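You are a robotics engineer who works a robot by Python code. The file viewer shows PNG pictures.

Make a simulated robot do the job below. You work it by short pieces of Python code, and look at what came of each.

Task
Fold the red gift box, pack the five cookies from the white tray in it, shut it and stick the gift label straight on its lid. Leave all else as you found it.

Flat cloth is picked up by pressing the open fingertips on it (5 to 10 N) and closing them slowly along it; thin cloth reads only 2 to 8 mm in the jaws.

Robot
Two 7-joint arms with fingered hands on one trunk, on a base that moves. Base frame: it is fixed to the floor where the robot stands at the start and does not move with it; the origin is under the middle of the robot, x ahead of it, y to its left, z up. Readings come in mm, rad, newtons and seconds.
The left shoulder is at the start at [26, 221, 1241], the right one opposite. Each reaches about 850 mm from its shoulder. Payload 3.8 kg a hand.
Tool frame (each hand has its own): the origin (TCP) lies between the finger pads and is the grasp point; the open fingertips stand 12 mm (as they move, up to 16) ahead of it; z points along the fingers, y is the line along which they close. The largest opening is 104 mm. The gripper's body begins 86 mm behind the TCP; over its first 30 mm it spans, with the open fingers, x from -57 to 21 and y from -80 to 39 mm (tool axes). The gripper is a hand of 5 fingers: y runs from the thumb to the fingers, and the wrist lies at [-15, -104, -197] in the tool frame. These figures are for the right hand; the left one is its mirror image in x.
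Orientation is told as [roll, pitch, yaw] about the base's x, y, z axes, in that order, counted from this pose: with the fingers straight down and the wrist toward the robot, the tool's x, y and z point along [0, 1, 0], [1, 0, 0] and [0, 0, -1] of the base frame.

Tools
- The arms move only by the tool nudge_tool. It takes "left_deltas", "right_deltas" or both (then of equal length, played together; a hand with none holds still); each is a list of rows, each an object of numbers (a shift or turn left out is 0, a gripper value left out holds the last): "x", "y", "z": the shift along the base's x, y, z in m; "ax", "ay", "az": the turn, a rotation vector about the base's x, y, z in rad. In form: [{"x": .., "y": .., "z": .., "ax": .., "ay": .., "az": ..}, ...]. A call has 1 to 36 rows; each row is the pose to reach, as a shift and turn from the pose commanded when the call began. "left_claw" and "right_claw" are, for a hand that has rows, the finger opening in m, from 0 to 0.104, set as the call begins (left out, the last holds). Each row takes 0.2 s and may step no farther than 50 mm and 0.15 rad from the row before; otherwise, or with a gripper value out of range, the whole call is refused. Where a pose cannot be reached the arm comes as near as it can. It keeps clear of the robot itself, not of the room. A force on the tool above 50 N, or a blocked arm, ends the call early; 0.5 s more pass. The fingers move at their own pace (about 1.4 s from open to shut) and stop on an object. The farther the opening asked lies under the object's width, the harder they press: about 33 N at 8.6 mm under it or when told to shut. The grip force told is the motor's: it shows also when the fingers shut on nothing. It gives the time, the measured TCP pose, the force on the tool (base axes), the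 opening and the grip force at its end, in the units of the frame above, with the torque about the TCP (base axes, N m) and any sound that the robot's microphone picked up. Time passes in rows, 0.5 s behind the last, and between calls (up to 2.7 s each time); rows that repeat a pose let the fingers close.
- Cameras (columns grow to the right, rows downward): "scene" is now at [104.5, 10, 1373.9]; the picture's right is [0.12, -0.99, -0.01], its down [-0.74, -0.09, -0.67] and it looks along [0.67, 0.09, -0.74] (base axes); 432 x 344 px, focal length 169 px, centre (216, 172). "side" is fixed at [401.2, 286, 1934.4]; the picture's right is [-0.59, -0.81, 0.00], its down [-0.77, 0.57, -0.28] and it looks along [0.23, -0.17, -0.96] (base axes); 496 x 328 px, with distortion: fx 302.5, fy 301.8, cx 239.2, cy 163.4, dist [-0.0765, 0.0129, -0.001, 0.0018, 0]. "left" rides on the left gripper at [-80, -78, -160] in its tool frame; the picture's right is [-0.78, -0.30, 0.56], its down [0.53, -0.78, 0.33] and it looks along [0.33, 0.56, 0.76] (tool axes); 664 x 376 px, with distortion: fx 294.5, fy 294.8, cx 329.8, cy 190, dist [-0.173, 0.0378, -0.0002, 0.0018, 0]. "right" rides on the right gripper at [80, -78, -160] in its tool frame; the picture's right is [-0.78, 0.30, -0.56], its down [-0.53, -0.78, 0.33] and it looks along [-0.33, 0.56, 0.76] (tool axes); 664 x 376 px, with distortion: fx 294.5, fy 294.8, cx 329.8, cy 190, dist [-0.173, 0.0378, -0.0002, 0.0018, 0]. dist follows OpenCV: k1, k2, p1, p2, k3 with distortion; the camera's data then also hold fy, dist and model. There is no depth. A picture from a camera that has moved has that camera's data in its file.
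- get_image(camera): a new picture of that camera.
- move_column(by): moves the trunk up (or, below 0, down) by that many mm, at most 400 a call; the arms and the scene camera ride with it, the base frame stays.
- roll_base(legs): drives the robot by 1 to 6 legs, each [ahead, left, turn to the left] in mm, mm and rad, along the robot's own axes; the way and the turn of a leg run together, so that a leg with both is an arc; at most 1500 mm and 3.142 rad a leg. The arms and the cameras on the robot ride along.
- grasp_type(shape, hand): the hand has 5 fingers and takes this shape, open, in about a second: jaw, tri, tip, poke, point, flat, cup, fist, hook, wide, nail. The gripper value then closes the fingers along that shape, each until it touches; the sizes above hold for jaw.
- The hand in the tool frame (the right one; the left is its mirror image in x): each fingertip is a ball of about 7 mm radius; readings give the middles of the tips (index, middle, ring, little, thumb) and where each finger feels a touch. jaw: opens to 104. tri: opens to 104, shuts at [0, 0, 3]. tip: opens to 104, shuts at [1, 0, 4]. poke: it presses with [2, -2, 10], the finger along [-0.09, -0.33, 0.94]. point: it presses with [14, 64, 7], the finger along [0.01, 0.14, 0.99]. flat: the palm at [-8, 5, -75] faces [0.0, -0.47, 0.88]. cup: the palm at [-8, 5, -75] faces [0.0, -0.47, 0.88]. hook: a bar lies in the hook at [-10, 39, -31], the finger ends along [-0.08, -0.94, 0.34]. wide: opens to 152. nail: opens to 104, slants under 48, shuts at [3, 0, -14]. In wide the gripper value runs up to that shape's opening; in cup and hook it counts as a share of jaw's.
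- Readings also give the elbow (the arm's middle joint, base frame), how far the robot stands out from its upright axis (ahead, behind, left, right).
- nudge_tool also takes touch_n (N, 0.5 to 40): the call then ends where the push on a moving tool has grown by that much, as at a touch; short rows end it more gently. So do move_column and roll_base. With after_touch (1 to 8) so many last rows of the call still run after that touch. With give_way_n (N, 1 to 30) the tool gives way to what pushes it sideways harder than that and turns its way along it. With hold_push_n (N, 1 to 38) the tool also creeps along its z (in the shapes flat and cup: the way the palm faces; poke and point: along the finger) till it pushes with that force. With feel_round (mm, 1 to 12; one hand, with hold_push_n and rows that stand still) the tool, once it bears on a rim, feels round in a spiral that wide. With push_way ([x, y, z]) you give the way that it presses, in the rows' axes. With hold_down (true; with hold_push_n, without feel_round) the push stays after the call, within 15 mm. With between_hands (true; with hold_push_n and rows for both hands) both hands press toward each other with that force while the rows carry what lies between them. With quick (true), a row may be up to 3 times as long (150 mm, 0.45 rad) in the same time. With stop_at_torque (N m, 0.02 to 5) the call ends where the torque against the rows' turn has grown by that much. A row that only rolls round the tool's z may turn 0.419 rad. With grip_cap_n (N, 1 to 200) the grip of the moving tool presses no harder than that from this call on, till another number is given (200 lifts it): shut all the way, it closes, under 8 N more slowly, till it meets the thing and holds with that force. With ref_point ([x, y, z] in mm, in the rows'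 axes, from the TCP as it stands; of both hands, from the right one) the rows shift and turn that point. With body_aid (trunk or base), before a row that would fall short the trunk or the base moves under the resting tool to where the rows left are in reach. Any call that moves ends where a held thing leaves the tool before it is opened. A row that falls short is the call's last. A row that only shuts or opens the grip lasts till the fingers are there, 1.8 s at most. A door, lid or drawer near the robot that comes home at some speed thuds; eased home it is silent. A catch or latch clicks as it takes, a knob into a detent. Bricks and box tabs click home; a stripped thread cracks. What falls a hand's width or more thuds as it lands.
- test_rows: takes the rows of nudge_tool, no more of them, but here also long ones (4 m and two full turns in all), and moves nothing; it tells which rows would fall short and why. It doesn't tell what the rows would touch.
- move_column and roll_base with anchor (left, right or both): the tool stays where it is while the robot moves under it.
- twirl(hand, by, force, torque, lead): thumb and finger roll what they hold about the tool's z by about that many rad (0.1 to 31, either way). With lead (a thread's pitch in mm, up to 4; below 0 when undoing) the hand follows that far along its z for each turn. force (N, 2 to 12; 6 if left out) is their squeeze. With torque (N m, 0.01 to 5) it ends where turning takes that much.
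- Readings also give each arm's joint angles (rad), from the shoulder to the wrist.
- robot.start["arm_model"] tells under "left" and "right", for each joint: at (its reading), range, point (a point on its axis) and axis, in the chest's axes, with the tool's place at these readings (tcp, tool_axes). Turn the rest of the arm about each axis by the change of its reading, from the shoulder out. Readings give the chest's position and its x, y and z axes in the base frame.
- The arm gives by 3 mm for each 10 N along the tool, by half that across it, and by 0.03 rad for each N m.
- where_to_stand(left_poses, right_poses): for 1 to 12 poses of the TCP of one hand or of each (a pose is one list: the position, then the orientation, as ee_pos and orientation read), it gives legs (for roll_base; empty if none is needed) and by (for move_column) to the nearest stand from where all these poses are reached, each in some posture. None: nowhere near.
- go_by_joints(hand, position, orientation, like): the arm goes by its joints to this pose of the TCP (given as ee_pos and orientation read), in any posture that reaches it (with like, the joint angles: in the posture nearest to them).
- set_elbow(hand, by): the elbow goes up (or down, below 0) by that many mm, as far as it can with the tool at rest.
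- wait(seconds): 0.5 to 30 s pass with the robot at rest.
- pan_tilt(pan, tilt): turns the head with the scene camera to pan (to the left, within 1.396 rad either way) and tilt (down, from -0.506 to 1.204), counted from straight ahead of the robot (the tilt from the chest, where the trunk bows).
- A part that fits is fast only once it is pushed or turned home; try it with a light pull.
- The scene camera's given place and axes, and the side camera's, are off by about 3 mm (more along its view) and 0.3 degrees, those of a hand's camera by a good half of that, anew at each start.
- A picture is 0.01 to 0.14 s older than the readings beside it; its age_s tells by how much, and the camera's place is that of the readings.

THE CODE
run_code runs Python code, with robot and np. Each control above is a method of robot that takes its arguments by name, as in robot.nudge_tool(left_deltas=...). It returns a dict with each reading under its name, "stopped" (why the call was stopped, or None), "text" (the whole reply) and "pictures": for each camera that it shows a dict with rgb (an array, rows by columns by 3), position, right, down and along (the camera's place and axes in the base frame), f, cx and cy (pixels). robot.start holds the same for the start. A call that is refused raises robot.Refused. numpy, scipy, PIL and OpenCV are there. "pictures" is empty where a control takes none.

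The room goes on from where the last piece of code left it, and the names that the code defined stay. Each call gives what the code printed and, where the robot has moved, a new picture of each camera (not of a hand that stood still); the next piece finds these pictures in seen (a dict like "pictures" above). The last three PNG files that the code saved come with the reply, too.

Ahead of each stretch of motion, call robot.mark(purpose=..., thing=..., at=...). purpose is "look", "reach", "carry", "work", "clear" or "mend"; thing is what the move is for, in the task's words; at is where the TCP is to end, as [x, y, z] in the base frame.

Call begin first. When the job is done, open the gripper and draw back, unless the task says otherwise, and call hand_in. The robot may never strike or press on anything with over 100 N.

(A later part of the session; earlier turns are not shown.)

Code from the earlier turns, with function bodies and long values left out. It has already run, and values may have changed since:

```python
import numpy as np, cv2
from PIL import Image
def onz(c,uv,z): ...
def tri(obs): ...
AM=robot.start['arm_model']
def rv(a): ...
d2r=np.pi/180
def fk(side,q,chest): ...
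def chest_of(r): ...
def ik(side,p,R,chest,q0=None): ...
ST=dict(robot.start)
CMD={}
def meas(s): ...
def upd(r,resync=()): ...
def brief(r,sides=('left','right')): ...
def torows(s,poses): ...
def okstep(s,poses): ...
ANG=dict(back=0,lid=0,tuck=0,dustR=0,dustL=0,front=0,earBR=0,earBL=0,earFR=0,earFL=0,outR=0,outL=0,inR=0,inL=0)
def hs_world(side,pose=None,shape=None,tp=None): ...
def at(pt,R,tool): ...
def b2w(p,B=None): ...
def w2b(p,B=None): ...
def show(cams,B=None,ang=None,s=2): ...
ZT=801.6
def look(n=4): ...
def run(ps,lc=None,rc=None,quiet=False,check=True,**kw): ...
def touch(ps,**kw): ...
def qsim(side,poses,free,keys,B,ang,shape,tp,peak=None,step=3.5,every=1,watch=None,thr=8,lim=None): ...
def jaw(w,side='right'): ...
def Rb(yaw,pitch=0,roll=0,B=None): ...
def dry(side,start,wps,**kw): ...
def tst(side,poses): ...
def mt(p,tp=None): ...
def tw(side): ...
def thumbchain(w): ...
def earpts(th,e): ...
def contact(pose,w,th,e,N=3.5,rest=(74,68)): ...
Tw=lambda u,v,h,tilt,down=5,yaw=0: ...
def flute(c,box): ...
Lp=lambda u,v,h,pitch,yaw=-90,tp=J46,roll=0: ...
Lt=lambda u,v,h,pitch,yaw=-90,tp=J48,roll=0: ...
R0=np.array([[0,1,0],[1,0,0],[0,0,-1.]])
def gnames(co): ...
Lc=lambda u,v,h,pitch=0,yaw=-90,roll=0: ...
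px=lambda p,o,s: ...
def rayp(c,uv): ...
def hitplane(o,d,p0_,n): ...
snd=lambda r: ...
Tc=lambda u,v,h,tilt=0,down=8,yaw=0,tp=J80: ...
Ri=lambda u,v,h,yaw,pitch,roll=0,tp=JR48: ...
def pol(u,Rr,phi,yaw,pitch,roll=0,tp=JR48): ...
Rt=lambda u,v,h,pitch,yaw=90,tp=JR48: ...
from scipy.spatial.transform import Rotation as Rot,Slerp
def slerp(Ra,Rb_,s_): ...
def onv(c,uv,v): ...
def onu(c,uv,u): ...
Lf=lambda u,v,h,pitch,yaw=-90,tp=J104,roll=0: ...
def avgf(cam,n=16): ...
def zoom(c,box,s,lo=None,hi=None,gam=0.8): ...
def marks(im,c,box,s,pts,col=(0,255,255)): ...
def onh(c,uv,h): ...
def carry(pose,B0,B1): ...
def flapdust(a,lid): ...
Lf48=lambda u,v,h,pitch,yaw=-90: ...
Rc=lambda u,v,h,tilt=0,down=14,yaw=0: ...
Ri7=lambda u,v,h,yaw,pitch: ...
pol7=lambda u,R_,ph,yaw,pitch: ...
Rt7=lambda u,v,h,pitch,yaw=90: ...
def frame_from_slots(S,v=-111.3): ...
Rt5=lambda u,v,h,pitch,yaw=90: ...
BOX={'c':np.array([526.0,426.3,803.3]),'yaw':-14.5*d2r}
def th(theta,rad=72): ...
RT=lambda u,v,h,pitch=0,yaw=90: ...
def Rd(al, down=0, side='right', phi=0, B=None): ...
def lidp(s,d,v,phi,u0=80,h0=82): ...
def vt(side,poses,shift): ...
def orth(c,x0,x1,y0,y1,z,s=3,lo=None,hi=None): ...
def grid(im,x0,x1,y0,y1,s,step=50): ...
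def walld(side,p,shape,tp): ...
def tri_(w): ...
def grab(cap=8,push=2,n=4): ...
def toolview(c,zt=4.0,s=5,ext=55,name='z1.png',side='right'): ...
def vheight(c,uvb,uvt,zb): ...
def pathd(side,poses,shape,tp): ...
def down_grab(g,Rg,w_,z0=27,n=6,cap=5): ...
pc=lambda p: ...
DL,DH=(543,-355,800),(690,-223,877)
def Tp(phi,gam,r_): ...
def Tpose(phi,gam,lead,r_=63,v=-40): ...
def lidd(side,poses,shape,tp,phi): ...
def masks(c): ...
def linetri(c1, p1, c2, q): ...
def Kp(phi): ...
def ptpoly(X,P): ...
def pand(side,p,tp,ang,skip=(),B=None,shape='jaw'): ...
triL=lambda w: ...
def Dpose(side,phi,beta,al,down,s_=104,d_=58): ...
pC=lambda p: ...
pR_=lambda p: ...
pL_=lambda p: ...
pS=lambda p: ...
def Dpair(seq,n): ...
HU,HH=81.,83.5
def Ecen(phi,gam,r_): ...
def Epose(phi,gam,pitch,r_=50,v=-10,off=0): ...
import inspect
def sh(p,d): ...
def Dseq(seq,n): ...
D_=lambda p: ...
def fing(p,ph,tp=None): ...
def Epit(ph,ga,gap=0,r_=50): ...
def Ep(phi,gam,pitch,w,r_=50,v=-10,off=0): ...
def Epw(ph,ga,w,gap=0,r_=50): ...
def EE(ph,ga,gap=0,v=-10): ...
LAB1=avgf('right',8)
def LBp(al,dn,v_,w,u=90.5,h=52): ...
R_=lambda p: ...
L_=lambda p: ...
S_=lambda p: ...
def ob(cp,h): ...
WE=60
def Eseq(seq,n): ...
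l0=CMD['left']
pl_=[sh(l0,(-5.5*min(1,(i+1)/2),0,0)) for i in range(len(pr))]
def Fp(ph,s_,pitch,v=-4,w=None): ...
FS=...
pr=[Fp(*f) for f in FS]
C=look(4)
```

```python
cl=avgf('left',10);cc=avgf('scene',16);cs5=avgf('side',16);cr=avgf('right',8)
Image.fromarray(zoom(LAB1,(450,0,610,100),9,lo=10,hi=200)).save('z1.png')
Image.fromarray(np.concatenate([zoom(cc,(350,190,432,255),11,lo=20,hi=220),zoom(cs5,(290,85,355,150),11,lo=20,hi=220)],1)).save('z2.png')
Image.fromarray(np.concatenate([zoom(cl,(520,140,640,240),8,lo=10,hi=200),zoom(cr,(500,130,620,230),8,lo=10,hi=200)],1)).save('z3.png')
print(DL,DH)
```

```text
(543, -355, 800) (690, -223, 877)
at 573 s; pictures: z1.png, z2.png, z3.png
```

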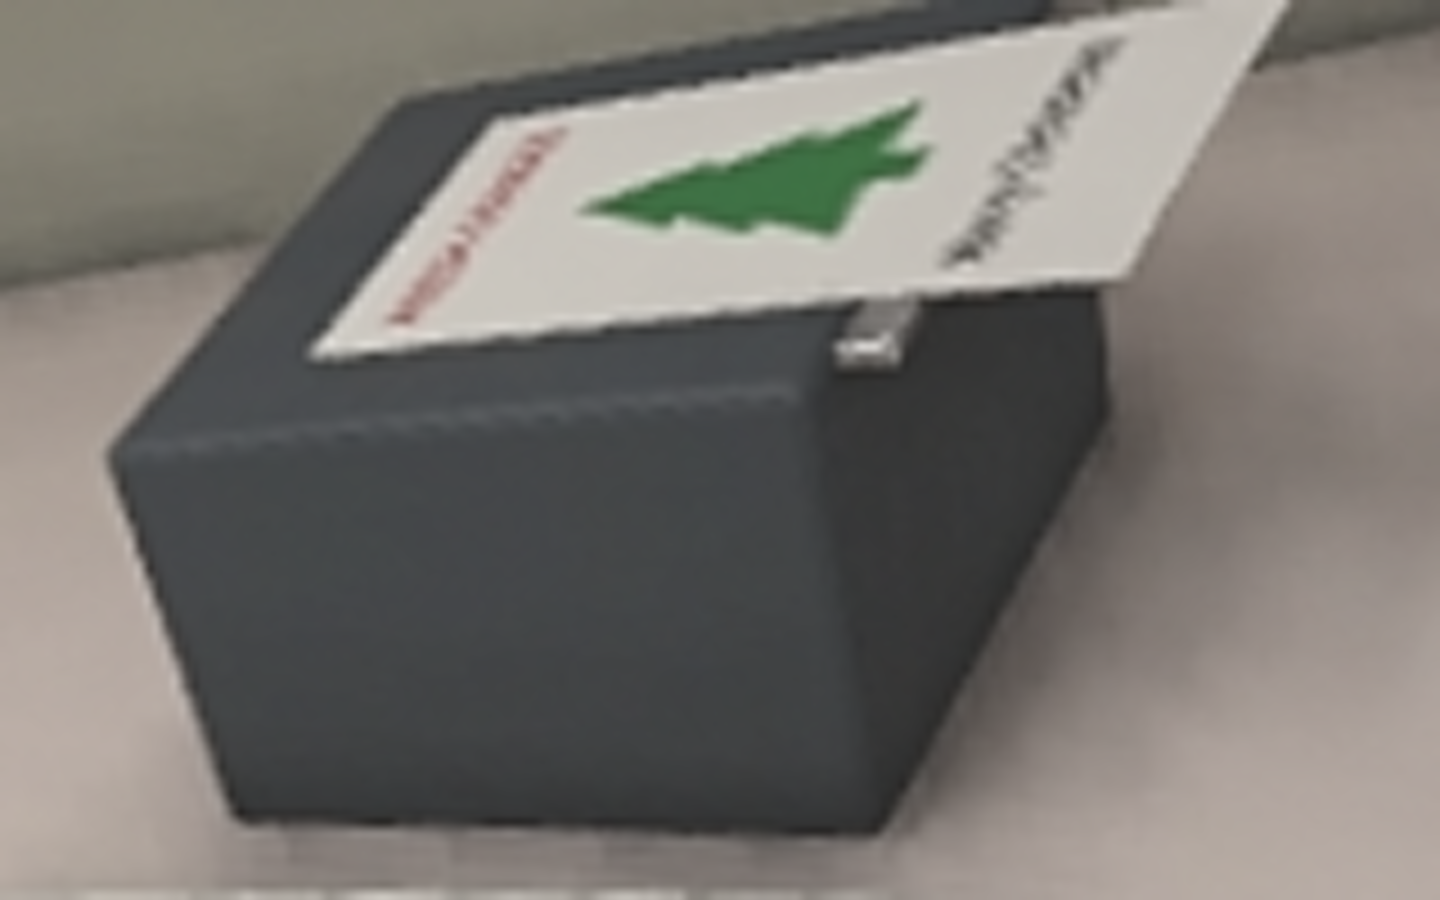

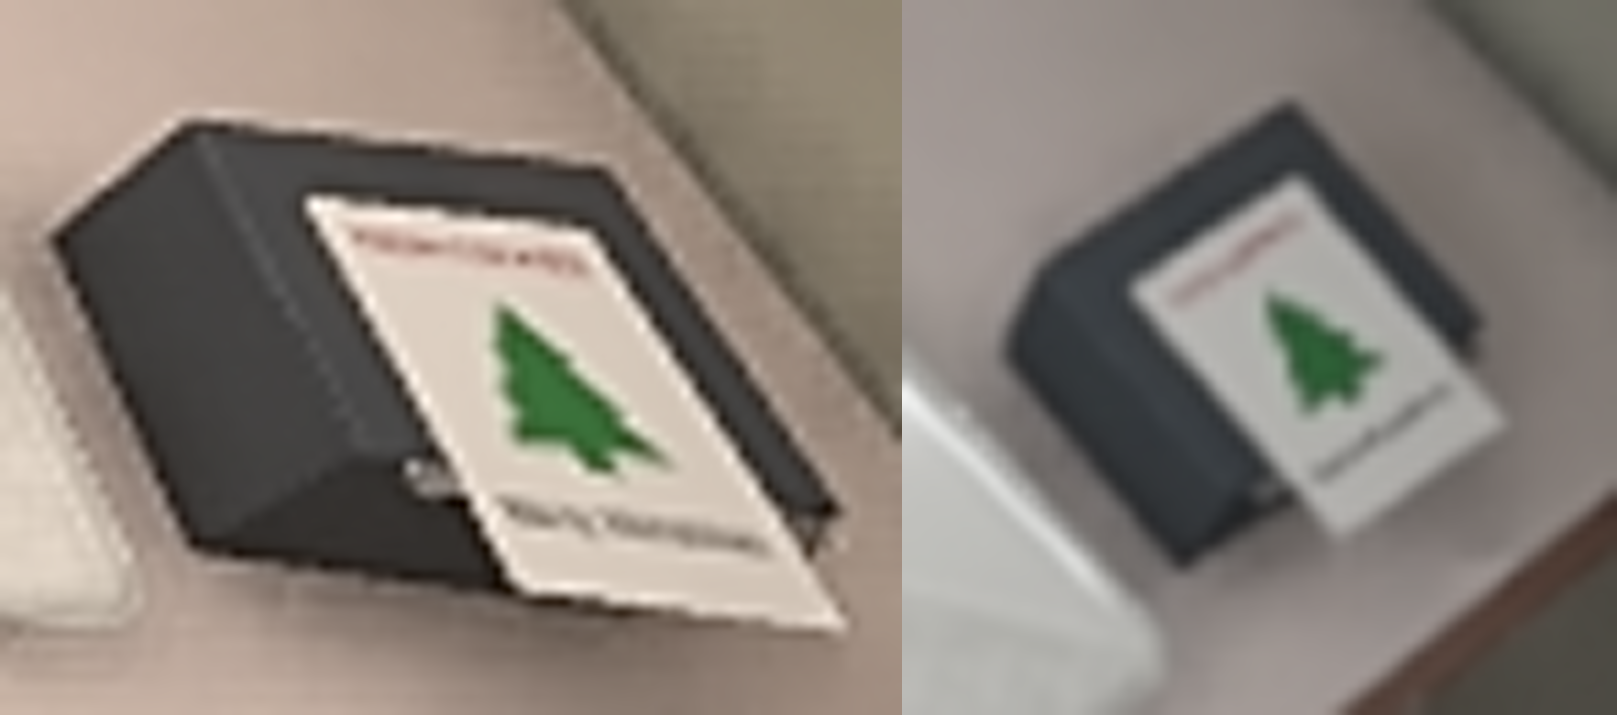

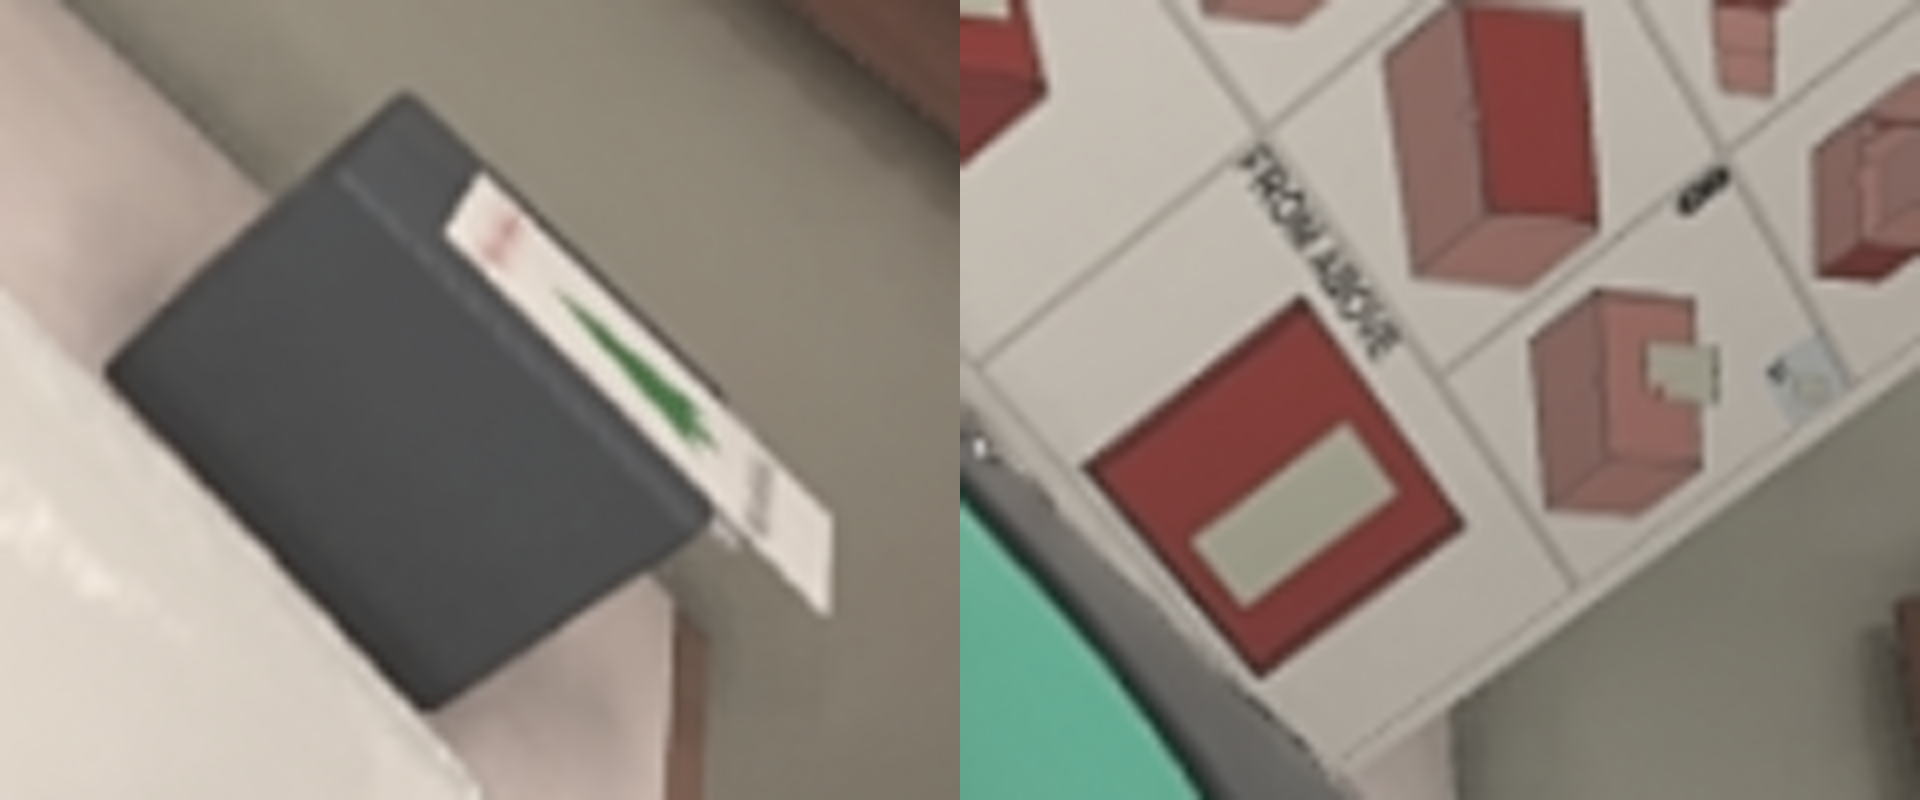

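```python
A_=lambda p:(LAB1,px(p,(450,0),9));S_=lambda p:(cc,px(p,(350,190),11));D_=lambda p:(cs5,px((p[0]-902,p[1]),(290,85),11));L_=lambda p:(cl,px(p,(520,140),8))
P={'FL':[A_((308,356)),S_((303,197)),D_((1128,285)),L_((444,230))],'FR':[A_((497,120)),S_((592,222)),D_((1298,173)),L_((483,171))],
'NL':[A_((1129,277)),S_((522,593)),D_((1337,543)),L_((830,619))],'NR':[S_((850,632)),D_((1509,420)),L_((833,514))],
'dNL':[A_((812,392)),S_((358,450)),L_((706,525))],'dFL':[A_((108,455)),S_((192,120)),L_((335,172))],'bar':[A_((870,352)),S_((425,480)),L_((728,540))],'bNL':[A_((880,833)),S_((192,550)),L_((432,712)),D_((1183,572))]}
LP={}
for k,v in P.items():
    X,e=tri(v);LP[k]=X;print(k,X.round(1),np.round(e,1).tolist())
print('len',np.linalg.norm(LP['FL']-LP['NL']),np.linalg.norm(LP['FR']-LP['NR']),'wid',np.linalg.norm(LP['FL']-LP['FR']),np.linalg.norm(LP['NL']-LP['NR']))
for a,b in(('NL','FL'),('NR','FR')):
    d=LP[b]-LP[a];print('yaw',np.degrees(np.arctan2(d[1],d[0])))
for a,b in(('FR','FL'),('NR','NL')):
    d=LP[b]-LP[a];print('yaw',np.degrees(np.arctan2(-d[0],d[1])))
# card: label place on the lid by homography
q=np.float32([[1303,296],[1466,522],[1262,679],[1084,466]]);Hh=cv2.getPerspectiveTransform(q,np.float32([[80,118],[80,-118],[-80,-118],[-80,118]]))
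print(cv2.perspectiveTransform(np.float32([[[1347,421],[1399,491],[1244,610],[1190,541]]]),Hh).round(1))
```

```text
FL [ 663.9 -250.9  873.8] [[-0.8, -1.1], [1.6, 0.3], [-0.4, 1.1], [-1.7, -0.7]]
FR [ 662.8 -330.5  874.1] [[-1.1, -1.6], [1.8, 1.0], [-0.6, 0.9], [-1.7, -0.8]]
NL [ 545.4 -247.3  873. ] [[-0.9, -1.9], [1.5, 0.5], [-0.5, 0.7], [-1.6, -0.1]]
NR [ 545.3 -326.8  874.6] [[2.8, 0.5], [-0.9, 0.8], [-1.2, -0.5]]
dNL [ 579.4 -221.   874.7] [[-2.9, -1.0], [0.6, 0.7], [-0.3, 1.2]]
dFL [ 688.4 -226.2  872.7] [[-0.8, -0.4], [0.1, 0.4], [-0.1, -0.1]]
bar [ 573.2 -232.8  874. ] [[-0.9, -1.7], [-0.3, 0.6], [-0.5, 0.2]]
bNL [ 580.7 -227.7  800.2] [[-0.8, -2.6], [1.4, 0.7], [-1.6, -0.2], [-0.8, 0.9]]
len 118.49056824640977 117.5970554004382 wid 79.66036840749993 79.46582960166458
yaw -1.7145392896354898
yaw -1.8260238187875362
yaw -0.7591169546775172
yaw -0.11290561532086632
[[[ 57.7  15.7]
  [ 58.  -59.3]
  [-61.3 -58.9]
  [-60.1  16.7]]]
at 573 s; pictures: none, as the robot has not moved
```

```python
print('table edge',[onz(cc,p,ZT)[0].round() for p in[(400,265),(300,256),(200,249)]],[onz(cs5,px((a-902,b),(290,85),11),ZT)[0].round() for a,b in[(1345,708),(1610,490)]])
def RL(yaw,down,top):
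    # level hand pointing along yaw, tipped down; top='f' fingers above, 't' thumb above
    y_,d=yaw*d2r,down*d2r
    z=np.array([np.cos(y_)*np.cos(d),np.sin(y_)*np.cos(d),-np.sin(d)]);n=np.array([np.cos(y_)*np.sin(d),np.sin(y_)*np.sin(d),np.cos(d)])
    y=n if top=='f' else -n
    return np.array([np.cross(y,z),y,z]).T
def rpy(R): return Rot.from_matrix(R@R0.T).as_euler('xyz').tolist()
print(rpy(meas('right')[1]),ST.get('right_orientation'))
for top in'ft':
  for yaw in(-40,-20,0,20):
    g=(np.array([556,-287,874.]),RL(yaw,0,top));pl_=(b2w([-58,-20,113]),rv([0,17*d2r,0])@RL(yaw+1,0,top))
    w=robot.where_to_stand(right_poses=[g[0].tolist()+rpy(g[1])]);w2=robot.where_to_stand(right_poses=[pl_[0].tolist()+rpy(pl_[1])])
    print(top,yaw,{k:w.get(k) for k in('legs','by')},{k:w2.get(k) for k in('legs','by')})
print(np.round(AM['right']['range'],2))
X,rr=hs_world('right',(np.zeros(3),np.eye(3)),'jaw',tri_(1));print(np.c_[X,rr][[*range(0,15),*range(60,76)]].round().tolist())
```

```text
table edge [array([ 513., -286.,  802.]), array([501.,   8., 802.]), array([482., 324., 802.])] [array([ 505., -246.,  802.]), array([ 512., -386.,  802.])]
[-0.003999999999999998, 0.07400000000000029, 0.022] [-0.004, 0.074, 0.022]
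solution.py:74: UserWarning: Gimbal lock detected. Setting third angle to zero since it is not possible to uniquely determine all angles.
f -40 {'legs': [], 'by': -100.0} {'legs': [], 'by': -100.0}
f -20 {'legs': [], 'by': -100.0} {'legs': [], 'by': 0.0}
f 0 {'legs': [], 'by': -100.0} {'legs': [], 'by': 0.0}
f 20 {'legs': [], 'by': -200.0} {'legs': [], 'by': 0.0}
t -40 {'legs': [], 'by': 0.0} {'legs': [], 'by': 0.0}
t -20 {'legs': [], 'by': 0.0} {'legs': [], 'by': 0.0}
t 0 {'legs': [], 'by': 0.0} {'legs': [], 'by': 0.0}
t 20 {'legs': [], 'by': 0.0} {'legs': [], 'by': 0.0}
[[-1.15  2.97]
 [-0.4   2.57]
 [-2.57  2.57]
 [ 0.03  2.51]
 [-2.86  2.86]
 [-2.01  2.01]
 [-3.    3.  ]]
[[11.0, 22.0, -72.0, 13.0], [11.0, 27.0, -58.0, 12.0], [10.0, 32.0, -44.0, 11.0], [10.0, 37.0, -30.0, 10.0], [10.0, 37.0, -30.0, 10.0], [10.0, 31.0, -23.0, 10.0], [10.0, 25.0, -16.0, 9.0], [9.0, 19.0, -10.0, 8.0], [9.0, 13.0, -3.0, 8.0], [9.0, 8.0, 4.0, 8.0], [11.0, 19.0, -75.0, 17.0], [8.0, 6.0, -85.0, 18.0], [6.0, -6.0, -94.0, 20.0], [3.0, -19.0, -104.0, 21.0], [1.0, -32.0, -114.0, 22.0], [6.0, -28.0, -92.0, 20.0], [5.0, -26.0, -75.0, 17.0], [4.0, -25.0, -57.0, 15.0], [3.0, -23.0, -40.0, 12.0], [3.0, -23.0, -40.0, 12.0], [2.0, -20.0, -31.0, 11.0], [2.0, -17.0, -23.0, 10.0], [1.0, -14.0, -14.0, 9.0], [1.0, -11.0, -6.0, 8.0], [0.0, -8.0, 3.0, 8.0], [-15.0, -56.0, -133.0, 33.0], [-15.0, -72.0, -154.0, 36.0], [-15.0, -88.0, -176.0, 39.0], [-15.0, -104.0, -197.0, 42.0], [84.0, -84.0, -169.0, 26.0], [20.0, -66.0, -145.0, 10.0]]
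at 573 s; pictures: scene, side
```

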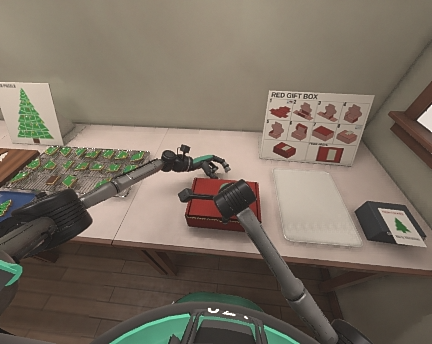

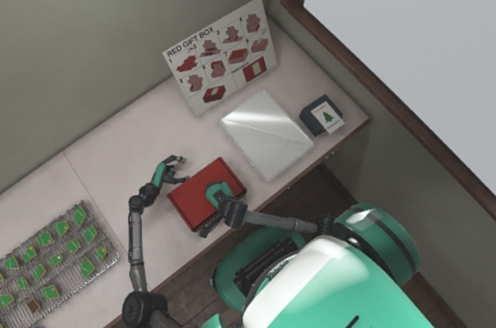

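```python
Rn=meas('right')[1];ax=np.array([1,0,-1])/2**.5
def mid(f,Rend):
    Rm=rv(ax*np.pi/2)@Rn
    return slerp(Rn,Rm,2*f) if f<.5 else slerp(Rm,Rend,2*f-1)
up=(CMD['right'][0]+[0,0,28],Rn)
for yaw in(0,-15,-30):
    Rg=RL(yaw-1.3,0,'t');G=at([558,-287.5,874],Rg,[0,0,3.5]);pre=(G[0]-45*Rg[:,2],Rg)
    ws=[up,(np.array([605,120,935.]),mid(.25,Rg)),(np.array([590,-40,915.]),mid(.55,Rg)),(np.array([525,-180,890.]),mid(.85,Rg)),pre]
    pa=dry('right',CMD['right'],ws,v=46,w=0.135,e=0.15)
    print(yaw,len(pa),tst('right',pa+[G]),min(round(np.linalg.norm(p[0]+p[1]@[-15,-104,-197]-[231,15,1241])) for p in pa))
    Rp=rv([0,20*d2r,0])@RL(yaw+1,0,'t');PLc=(b2w([-58,-20,120]),Rp)
    print('   ',tst('right',pa[2::2]+[G,(G[0]+[0,0,50],Rg),(np.array([600,-100,940.]),Rg),(np.array([610,100,940.]),Rp),PLc]))
```

```text
0 27 ('5, 6, 7, 8, 9, 10, 11, 12, 13, 14, 15, 16, 17, 18, 19, 20, 21, 22, 23, 24, 25, 26, 27, 28', 'the arm would meet the', '13.0', '0.07') 284
    ('2, 3, 4, 5, 6, 7, 8, 9, 10, 11, 12, 13, 14, 15, 16, 17, 18', 'the arm would meet the', '9.0', '0.052')
-15 29 ('5, 6, 7, 8, 9, 10, 11, 12, 13, 14, 15, 16, 17, 18, 19, 20, 21, 22, 23, 24, 25, 26, 27, 28, 29, 30', 'the arm would meet the', '8.0', '0.035') 284
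    ('2, 3, 4, 5, 6, 7, 8, 9, 10, 11, 12, 13, 14, 15, 16, 17, 18', 'the arm would meet the', '6.0', '0.035')
-30 30 ('5, 6, 7, 8, 9, 10, 11, 12, 13, 14, 15, 16, 17, 18, 19, 20, 21, 22, 23, 24, 25, 26, 27, 28, 29, 30, 31', 'the arm would meet the', '9.0', '0.052') 283
    ('2, 3, 4, 5, 6, 7, 8, 9, 10, 11, 12, 13, 14, 15, 16, 17, 18', 'the arm would meet the', '8.0', '0.052')
at 573 s; pictures: scene, side
```

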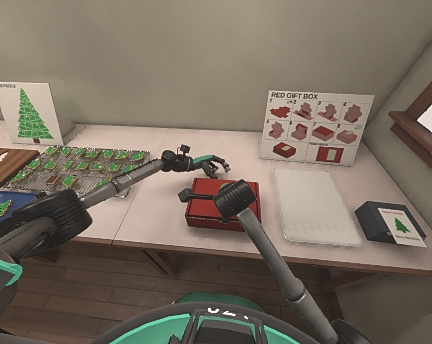

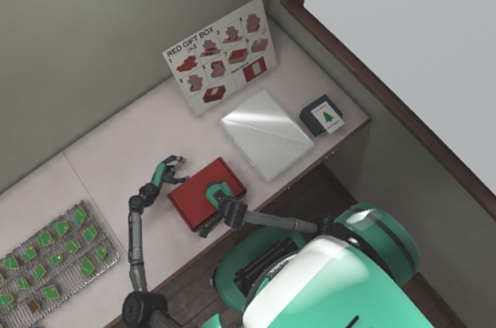

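```python
Rg=RL(-1.3,0,'t');G=at([558,-287.5,874],Rg,[0,0,3.5]);pre=(G[0]-45*Rg[:,2],Rg)
ws=[up,(np.array([605,120,935.]),mid(.25,Rg)),(np.array([590,-40,915.]),mid(.55,Rg)),(np.array([525,-180,890.]),mid(.85,Rg)),pre]
pa=dry('right',CMD['right'],ws,v=46,w=0.135,e=0.15)
print(robot.test_rows(right_deltas=torows('right',pa))['text'][:600])
print(ST['right_joint angles'],ST['right_elbow'],[k for k in ST if 'chest' in k],ST.get('chest'))
print({k:ST[k] for k in ST if 'chest' in k or 'stand' in k or 'base' in k or 'column' in k})
print(AM['right'])
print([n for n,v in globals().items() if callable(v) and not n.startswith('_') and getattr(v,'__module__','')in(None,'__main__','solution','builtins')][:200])
```

```text
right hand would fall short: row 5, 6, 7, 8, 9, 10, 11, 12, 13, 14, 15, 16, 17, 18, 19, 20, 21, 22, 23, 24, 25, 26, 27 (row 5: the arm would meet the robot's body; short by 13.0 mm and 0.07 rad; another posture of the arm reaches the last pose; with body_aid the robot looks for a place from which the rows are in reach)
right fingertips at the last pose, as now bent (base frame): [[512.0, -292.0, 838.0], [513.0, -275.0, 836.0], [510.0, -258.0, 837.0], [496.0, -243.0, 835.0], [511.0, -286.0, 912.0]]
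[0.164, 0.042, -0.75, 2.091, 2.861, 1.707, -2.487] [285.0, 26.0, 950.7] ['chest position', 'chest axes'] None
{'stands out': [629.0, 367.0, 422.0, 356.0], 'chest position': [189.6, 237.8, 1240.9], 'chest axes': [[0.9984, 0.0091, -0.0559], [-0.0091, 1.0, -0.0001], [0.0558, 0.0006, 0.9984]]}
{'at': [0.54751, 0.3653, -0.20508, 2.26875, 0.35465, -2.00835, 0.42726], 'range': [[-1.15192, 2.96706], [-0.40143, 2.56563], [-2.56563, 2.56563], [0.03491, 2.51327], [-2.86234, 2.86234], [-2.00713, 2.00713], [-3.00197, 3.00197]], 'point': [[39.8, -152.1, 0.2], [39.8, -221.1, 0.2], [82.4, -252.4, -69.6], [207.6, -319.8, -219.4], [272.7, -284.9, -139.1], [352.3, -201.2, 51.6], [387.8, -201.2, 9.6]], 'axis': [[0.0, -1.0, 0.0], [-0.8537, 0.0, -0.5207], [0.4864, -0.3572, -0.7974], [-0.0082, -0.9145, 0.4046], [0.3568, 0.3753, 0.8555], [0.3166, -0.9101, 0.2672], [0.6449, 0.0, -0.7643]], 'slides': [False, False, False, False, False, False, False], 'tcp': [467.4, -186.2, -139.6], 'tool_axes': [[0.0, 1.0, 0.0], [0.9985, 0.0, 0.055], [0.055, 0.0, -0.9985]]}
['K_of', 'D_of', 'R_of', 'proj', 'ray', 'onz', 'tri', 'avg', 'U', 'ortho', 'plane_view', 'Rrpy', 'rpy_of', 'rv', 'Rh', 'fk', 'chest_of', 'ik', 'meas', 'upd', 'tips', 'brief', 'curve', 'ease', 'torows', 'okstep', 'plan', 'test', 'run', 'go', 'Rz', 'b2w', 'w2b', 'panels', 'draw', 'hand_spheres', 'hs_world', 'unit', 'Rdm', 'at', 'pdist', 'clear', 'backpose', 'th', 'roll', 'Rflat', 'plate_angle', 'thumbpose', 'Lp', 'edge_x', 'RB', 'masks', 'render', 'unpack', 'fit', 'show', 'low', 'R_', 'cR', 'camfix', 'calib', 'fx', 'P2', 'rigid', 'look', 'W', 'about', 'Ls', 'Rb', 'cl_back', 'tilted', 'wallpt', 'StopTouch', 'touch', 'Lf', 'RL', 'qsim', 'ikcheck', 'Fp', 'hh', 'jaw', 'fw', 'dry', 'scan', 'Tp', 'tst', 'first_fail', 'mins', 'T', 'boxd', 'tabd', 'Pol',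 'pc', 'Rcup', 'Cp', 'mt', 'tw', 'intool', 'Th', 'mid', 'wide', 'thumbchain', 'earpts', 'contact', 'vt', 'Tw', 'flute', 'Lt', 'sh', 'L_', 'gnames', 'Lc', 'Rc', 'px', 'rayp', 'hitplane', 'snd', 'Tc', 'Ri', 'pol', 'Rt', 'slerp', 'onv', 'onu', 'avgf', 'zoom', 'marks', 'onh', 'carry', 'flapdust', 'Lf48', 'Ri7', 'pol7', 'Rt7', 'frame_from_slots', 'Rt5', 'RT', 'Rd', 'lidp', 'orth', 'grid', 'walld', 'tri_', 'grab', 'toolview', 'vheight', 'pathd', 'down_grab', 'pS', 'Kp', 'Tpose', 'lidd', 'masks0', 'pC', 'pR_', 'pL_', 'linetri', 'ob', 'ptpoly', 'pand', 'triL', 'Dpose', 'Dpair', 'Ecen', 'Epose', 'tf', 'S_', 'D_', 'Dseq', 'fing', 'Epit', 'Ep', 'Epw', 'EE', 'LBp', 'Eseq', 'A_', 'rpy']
at 573 s; pictures: scene, side
```

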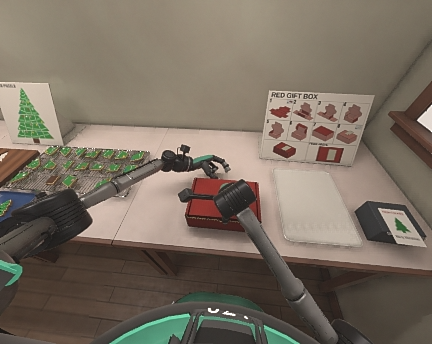

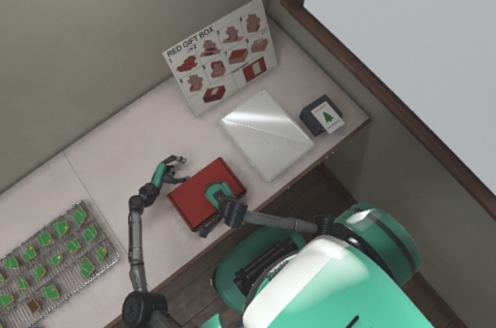

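```python
def RLr(yaw,down,roll):
    # roll 0: fingers on top, 90: handshake (right hand), 180: thumb on top
    return RL(yaw,down,'f')@rv([0,0,roll*d2r])
print(np.round(RLr(0,0,90)),np.round(RLr(0,0,180)-RL(0,0,'t'),2).max())
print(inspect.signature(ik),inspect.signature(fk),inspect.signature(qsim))
cands={
'a':[((585,235,930),RLr(3,80,5)),((612,130,940),RLr(15,50,50)),((600,-10,925),RLr(12,25,100)),((535,-170,895),RLr(3,6,155))],
'b':[((585,240,930),RLr(3,78,3)),((625,160,945),RLr(20,45,45)),((620,20,930),RLr(20,22,95)),((540,-160,895),RLr(5,6,150))],
'c':[((585,240,930),RLr(0,76,0)),((620,150,945),RLr(0,40,25)),((620,20,930),RLr(0,15,85)),((540,-160,895),RLr(0,3,150))],
'd':[((590,245,930),RLr(3,80,8)),((640,190,945),RLr(20,50,55)),((640,50,935),RLr(15,25,110)),((545,-150,895),RLr(3,6,160))]}
for k,c in cands.items():
    pa=dry('right',CMD['right'],[(np.array(p,float),R) for p,R in c]+[pre],v=46,w=0.135,e=0.15)
    print(k,len(pa),tst('right',pa+[G]))
```

```text
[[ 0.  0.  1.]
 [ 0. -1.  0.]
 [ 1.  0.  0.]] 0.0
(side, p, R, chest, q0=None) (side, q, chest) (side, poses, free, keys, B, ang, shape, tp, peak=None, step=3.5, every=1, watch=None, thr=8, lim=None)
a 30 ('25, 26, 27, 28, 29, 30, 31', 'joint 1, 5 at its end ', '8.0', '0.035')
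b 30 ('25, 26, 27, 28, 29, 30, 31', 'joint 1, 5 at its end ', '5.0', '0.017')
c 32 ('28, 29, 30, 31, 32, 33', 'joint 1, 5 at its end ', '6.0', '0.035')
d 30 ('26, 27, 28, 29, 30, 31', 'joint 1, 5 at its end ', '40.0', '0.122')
at 573 s; pictures: scene, side
```

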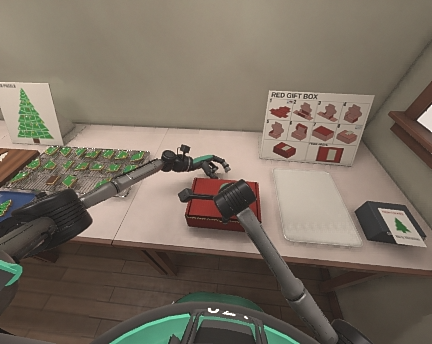

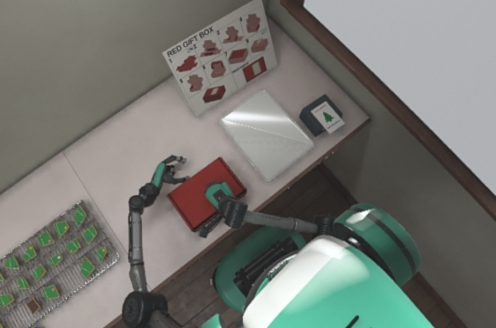

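```python
ch=chest_of(ST) if True else None
o=fk('right',ST['right_joint angles'],ch);print(type(o),len(o),[np.round(x,1) for x in o[:2]], np.round(o[2],0) if len(o)>2 else '')
o=ik('right',G[0],G[1],ch,np.array(ST['right_joint angles']));print(o)
```

```text
<class 'tuple'> 3 [array([575.4, 253. , 897.5]), array([[-0. ,  1. , -0.1],
       [ 1. ,  0. , -0. ],
       [-0. , -0.1, -1. ]])] [[ 231.   86. 1239.]
 [ 231.   17. 1239.]
 [ 241.   13. 1152.]
 [ 284.   25.  950.]
 [ 358.   99.  982.]
 [ 486.  237. 1102.]
 [ 516.  237. 1056.]]
(array([ 1.85,  2.13, -2.51,  1.91, -0.04, -0.02, -1.96]), np.float64(0.0036990858939745168), np.float64(0.052420562238687296))
at 573 s; pictures: none, as the robot has not moved
```

```python
from scipy.optimize import least_squares
RG=np.array(AM['right']['range'])
def sols(side,p,n=40,seed=0,ch=None):
    ch=ch or chest_of(ST);rg=np.array(AM[side]['range']);rng=np.random.default_rng(seed);out=[]
    for i in range(n):
        q0=rg[:,0]+(rg[:,1]-rg[:,0])*rng.uniform(.05,.95,7);q0[0]=rng.uniform(-1,1);q0[1]=rng.uniform(-.2,1);q0[3]=1.8
        def res(q):
            a,b,_=fk(side,q,ch);return np.r_[(a-p[0])/200,Rot.from_matrix(b@p[1].T).as_rotvec()]
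        s=least_squares(res,q0,bounds=(rg[:,0],rg[:,1]),max_nfev=60)
        if s.cost<1e-6:
            e=fk(side,s.x,ch)[2][3]
            if e[2]<1200: out.append((s.x,e))
    return out
def showsol(o):
    for br in(1,-1):
        l=sorted([x for x in o if x[0][5]*br>0],key=lambda x:x[1][1])
        for q,e in l[::max(1,len(l)//4)]: print('   ',np.round(q,2).tolist(),e.round().tolist())
for yaw in(0,-30):
    Rg=RL(yaw-1.3,0,'t');print('grasp',yaw);showsol(sols('right',at([558,-287.5,874],Rg,[0,0,3.5]),30))
    print('place');showsol(sols('right',(b2w([-58,-20,120]),rv([0,20*d2r,0])@RL(yaw+1,0,'t')),30))
```

```text
grasp 0
    [-1.15, 0.9, 0.6, 1.91, -1.76, 0.12, -0.34] [84.0, -223.0, 1156.0]
    [-1.12, 0.87, 0.6, 1.91, -1.75, 0.15, -0.38] [80.0, -218.0, 1149.0]
    [1.34, 0.06, 2.23, 1.91, 2.84, 1.71, -2.3] [505.0, -21.0, 1138.0]
    [1.89, 2.16, -2.52, 1.91, 0.96, -0.03, -2.98] [98.0, -237.0, 1178.0]
    [-1.15, 0.89, 0.6, 1.91, 1.38, -0.13, 2.8] [84.0, -222.0, 1155.0]
    [-1.13, 0.88, 0.6, 1.91, 1.39, -0.15, 2.78] [81.0, -219.0, 1151.0]
    [-0.08, -0.11, 1.1, 1.92, 0.88, -1.29, 2.04] [206.0, 23.0, 947.0]
    [0.18, -0.21, 1.31, 1.92, 0.71, -1.47, 1.87] [274.0, 49.0, 950.0]
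place
    [0.96, 0.42, -1.55, 2.17, -2.8, 1.74, 1.61] [451.0, -72.0, 1067.0]
    [0.96, 0.42, -1.55, 2.17, -2.8, 1.74, 1.61] [451.0, -72.0, 1066.0]
    [1.15, 0.41, -1.7, 2.17, -2.68, 1.67, 1.76] [479.0, -70.0, 1107.0]
    [0.17, 0.16, -0.96, 2.17, 2.85, 1.75, 0.88] [281.0, -4.0, 950.0]
    [-0.2, -0.17, -0.76, 2.17, 2.52, 1.56, 0.48] [180.0, 85.0, 958.0]
    [-0.3, -0.27, -0.72, 2.17, 2.44, 1.48, 0.38] [156.0, 113.0, 972.0]
    [-0.41, -0.4, -0.69, 2.17, 2.36, 1.38, 0.27] [133.0, 147.0, 995.0]
    [0.96, 0.42, -1.56, 2.17, 0.34, -1.73, -1.53] [452.0, -72.0, 1068.0]
    [0.57, 0.35, -1.25, 2.17, 0.05, -1.8, -1.86] [379.0, -56.0, 996.0]
    [1.42, 0.35, -1.91, 2.17, 0.63, -1.55, -1.18] [508.0, -53.0, 1172.0]
    [-0.13, -0.1, -0.79, 2.17, -0.56, -1.61, -2.59] [197.0, 66.0, 952.0]
    [-0.41, -0.4, -0.68, 2.17, -0.78, -1.37, -2.88] [132.0, 147.0, 995.0]
grasp -30
    [-1.15, 1.16, 0.4, 2.1, 2.86, 0.78, 1.81] [146.0, -257.0, 1176.0]
    [-1.15, 1.16, 0.4, 2.1, 2.86, 0.78, 1.81] [146.0, -257.0, 1176.0]
    [-1.15, 1.16, 0.4, 2.1, 2.86, 0.78, 1.81] [146.0, -257.0, 1176.0]
    [-0.37, -0.1, 0.68, 2.1, -2.86, 0.78, -0.12] [131.0, 27.0, 963.0]
    [-0.95, 0.9, 0.36, 2.1, -0.19, -0.72, -1.7] [102.0, -220.0, 1123.0]
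    [-0.33, -0.15, 0.71, 2.1, 0.3, -0.8, 2.95] [142.0, 40.0, 960.0]
    [-0.04, -0.4, 0.96, 2.1, 0.34, -0.91, 2.53] [219.0, 108.0, 960.0]
    [1.27, -0.4, 2.18, 2.1, 0.15, -1.21, 1.32] [486.0, 110.0, 1125.0]
place
    [1.21, 0.07, -1.72, 1.78, -2.43, 1.99, 2.12] [497.0, 28.0, 1115.0]
    [0.2, -0.19, -0.96, 1.78, 2.45, 2.0, 1.1] [289.0, 96.0, 962.0]
    [0.18, -0.2, -0.94, 1.78, 2.42, 1.99, 1.08] [283.0, 100.0, 962.0]
    [-0.01, -0.36, -0.83, 1.78, 2.17, 1.82, 0.93] [232.0, 139.0, 972.0]
    [-0.05, -0.38, -0.81, 1.78, 2.13, 1.79, 0.91] [224.0, 146.0, 975.0]
    [1.25, 0.06, -1.76, 1.78, 0.76, -1.96, -0.99] [502.0, 30.0, 1127.0]
    [1.44, 0.02, -1.9, 1.78, 0.96, -1.83, -0.87] [516.0, 43.0, 1174.0]
    [0.2, -0.19, -0.96, 1.78, -0.69, -2.0, -2.04] [289.0, 95.0, 962.0]
at 573 s; pictures: none, as the robot has not moved
```

```python
for yaw in(0,-20):
    Rg=RL(yaw-1.3,0,'f');G=at([558,-287.5,874],Rg,[0,0,3.5]);pre=(G[0]-42*Rg[:,2],Rg)
    print('grasp',yaw);showsol(sols('right',G,24))
    Rp=rv([0,17*d2r,0])@RL(yaw+1,0,'f');PLc=(b2w([-62,-20,116]),Rp)
    print('place');showsol(sols('right',PLc,24))
    for nm,c in {'a':[((585,235,930),RLr(3,80,0)),((615,130,945),RLr(10,55,10)),((600,-20,940),RLr(5,28,10)),((535,-180,905),RLr(yaw,6,0))],
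                 'b':[((585,235,930),RLr(3,80,0)),((615,130,945),RLr(0,50,0)),((600,-20,940),RLr(yaw,22,0)),((535,-180,905),RLr(yaw,5,0))],
                 'c':[((585,235,930),RLr(3,80,0)),((615,130,945),RLr(-10,50,10)),((600,-20,940),RLr(yaw-15,22,10)),((535,-180,905),RLr(yaw-8,5,0))]}.items():
        pa=dry('right',CMD['right'],[(np.array(p,float),R) for p,R in c]+[pre],v=46,w=0.135,e=0.15)
        print(nm,len(pa),tst('right',pa+[G]))
```

```text
grasp 0
    [0.38, 1.08, -1.69, 0.95, 1.71, 1.98, 0.14] [282.0, -226.0, 1082.0]
    [0.42, 1.07, -1.76, 0.95, 1.75, 2.0, 0.14] [287.0, -225.0, 1083.0]
    [-0.28, 0.8, -0.24, 0.95, 0.81, 1.58, 0.27] [191.0, -187.0, 1032.0]
    [-0.21, 0.39, 0.5, 0.95, -0.01, 1.44, 0.61] [187.0, -107.0, 977.0]
    [0.14, 0.1, 1.27, 0.95, -0.9, 1.61, 0.96] [265.0, -40.0, 953.0]
    [0.2, 0.09, 1.37, 0.95, 2.13, -1.66, -2.15] [278.0, -37.0, 954.0]
place
    [0.11, 0.42, -1.27, 1.79, 1.34, 1.34, -1.29] [256.0, -77.0, 962.0]
    [-0.24, 0.24, -0.88, 1.79, 0.97, 1.03, -1.14] [165.0, -31.0, 957.0]
    [-0.27, 0.21, -0.84, 1.79, 0.92, 1.0, -1.11] [157.0, -24.0, 958.0]
    [-0.31, 0.18, -0.8, 1.79, 0.86, 0.96, -1.08] [146.0, -15.0, 960.0]
    [-0.59, -0.21, -0.46, 1.79, 0.11, 0.75, -0.57] [81.0, 91.0, 998.0]
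    [-0.61, -0.24, -0.44, 1.79, 0.05, 0.75, -0.53] [79.0, 98.0, 1001.0]
    [-0.65, -0.34, -0.38, 1.79, -0.14, 0.76, -0.38] [75.0, 124.0, 1015.0]
    [-0.2, 0.27, -0.93, 1.79, -2.12, -1.07, 1.97] [176.0, -39.0, 956.0]
    [-0.3, 0.19, -0.81, 1.79, -2.27, -0.97, 2.06] [148.0, -17.0, 959.0]
    [-0.33, 0.16, -0.78, 1.79, -2.32, -0.94, 2.08] [141.0, -10.0, 961.0]
    [-0.34, 0.15, -0.77, 1.79, -2.33, -0.94, 2.09] [139.0, -8.0, 961.0]
    [-0.34, 0.15, -0.77, 1.79, -2.34, -0.93, 2.09] [138.0, -7.0, 962.0]
a 17 ok
b 18 ok
c 19 ok
grasp -20
    [0.33, 1.1, -1.57, 1.19, 1.86, 1.99, -0.2] [276.0, -230.0, 1087.0]
    [0.38, 1.1, -1.65, 1.19, 1.9, 2.01, -0.2] [282.0, -230.0, 1088.0]
    [-0.08, 1.04, -0.93, 1.19, 1.55, 1.8, -0.23] [228.0, -222.0, 1069.0]
    [-0.33, 0.3, 0.39, 1.19, 0.34, 1.25, 0.16] [153.0, -80.0, 973.0]
    [-0.16, 0.04, 0.79, 1.19, -0.21, 1.23, 0.46] [191.0, -16.0, 950.0]
    [0.14, -0.14, 1.29, 1.19, -0.79, 1.38, 0.74] [265.0, 30.0, 948.0]
    [-0.37, 0.77, -0.26, 1.19, -2.04, -1.53, 2.98] [171.0, -182.0, 1031.0]
    [-0.38, 0.72, -0.18, 1.2, -2.12, -1.49, 3.0] [165.0, -172.0, 1025.0]
    [-0.03, -0.06, 1.01, 1.19, 2.66, -1.28, -2.54] [222.0, 10.0, 946.0]
    [0.06, -0.11, 1.16, 1.19, 2.48, -1.33, -2.46] [245.0, 22.0, 946.0]
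place
    [0.45, 0.23, -1.61, 1.6, 1.64, 1.88, -1.56] [341.0, -21.0, 969.0]
    [0.04, 0.16, -1.17, 1.6, 1.24, 1.51, -1.51] [237.0, -3.0, 946.0]
    [-0.11, 0.09, -1.01, 1.6, 1.08, 1.38, -1.46] [200.0, 16.0, 947.0]
    [-0.55, -0.39, -0.5, 1.6, 0.25, 1.02, -0.97] [101.0, 139.0, 1006.0]
    [-0.55, -0.39, -0.49, 1.6, 0.24, 1.02, -0.97] [101.0, 140.0, 1007.0]
    [0.53, 0.23, -1.7, 1.6, -1.42, -1.95, 1.59] [361.0, -19.0, 978.0]
    [-0.15, 0.06, -0.97, 1.6, -2.11, -1.35, 1.7] [189.0, 23.0, 949.0]
    [-0.31, -0.07, -0.79, 1.6, -2.35, -1.2, 1.83] [148.0, 58.0, 961.0]
    [-0.36, -0.13, -0.72, 1.6, -2.45, -1.15, 1.88] [135.0, 73.0, 968.0]
a 17 ok
b 19 ok
c 20 ok
at 573 s; pictures: scene, side
```

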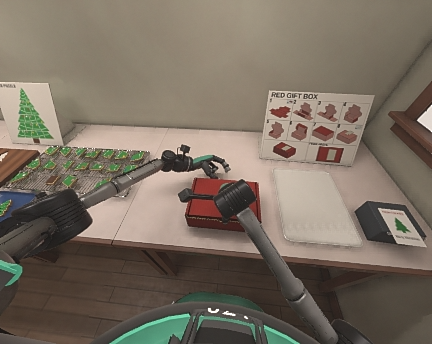

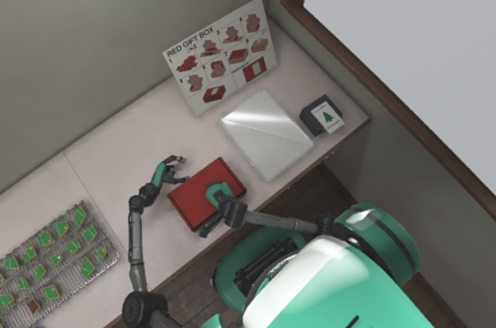

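```python
p0=CMD['right']
ps={'right':[(p0[0]+[0,0,4],p0[1]),(p0[0]+[0,0,14],p0[1]),(p0[0]+[3,-6,28],slerp(p0[1],RLr(3,80,0),.3)),(p0[0]+[8,-18,40],slerp(p0[1],RLr(3,80,0),.75))]}
robot.mark(purpose='clear',thing='lid of the red gift box',at=ps['right'][-1][0].tolist())
r=run(ps)
r=robot.grasp_type(shape='tri',hand='right');upd(r);brief(r,['right'])
C=look(6)
Image.fromarray(zoom(C['right'],(60,20,460,376),3,lo=15,hi=150)).save('z1.png')
Image.fromarray(zoom(C['left'],(270,170,664,376),4,lo=20,hi=150)).save('z2.png')
Image.fromarray(zoom(C['scene'],(175,160,275,240),12,lo=15,hi=150)).save('z3.png')
```

```text
t 574.1 stopped: None
  right pos [583.2 233.4 938.1] rpy [0.004, -0.101, 0.04] F [0.8, 0.1, -0.6] M [-0.02, 0.01, 0.0] w 60.5 g 0.0 cmd-meas [ 1.2  1.6 -0.8]
   | right joints allow a turn about the tool's z of: [0.698, -0.175]
   | stops so far: 1, the hardest at 52 N
t 575.0 stopped: None
  right pos [583.3 233.6 937.9] rpy [0.004, -0.101, 0.04] F [0.7, -0.5, 0.1] M [-0.01, 0.01, 0.01] w 101.8 g 0.0 cmd-meas [ 1.1  1.4 -0.6]
   | stops so far: 1, the hardest at 52 N
at 575 s; pictures: scene, right, side, z1.png, z2.png, z3.png
```

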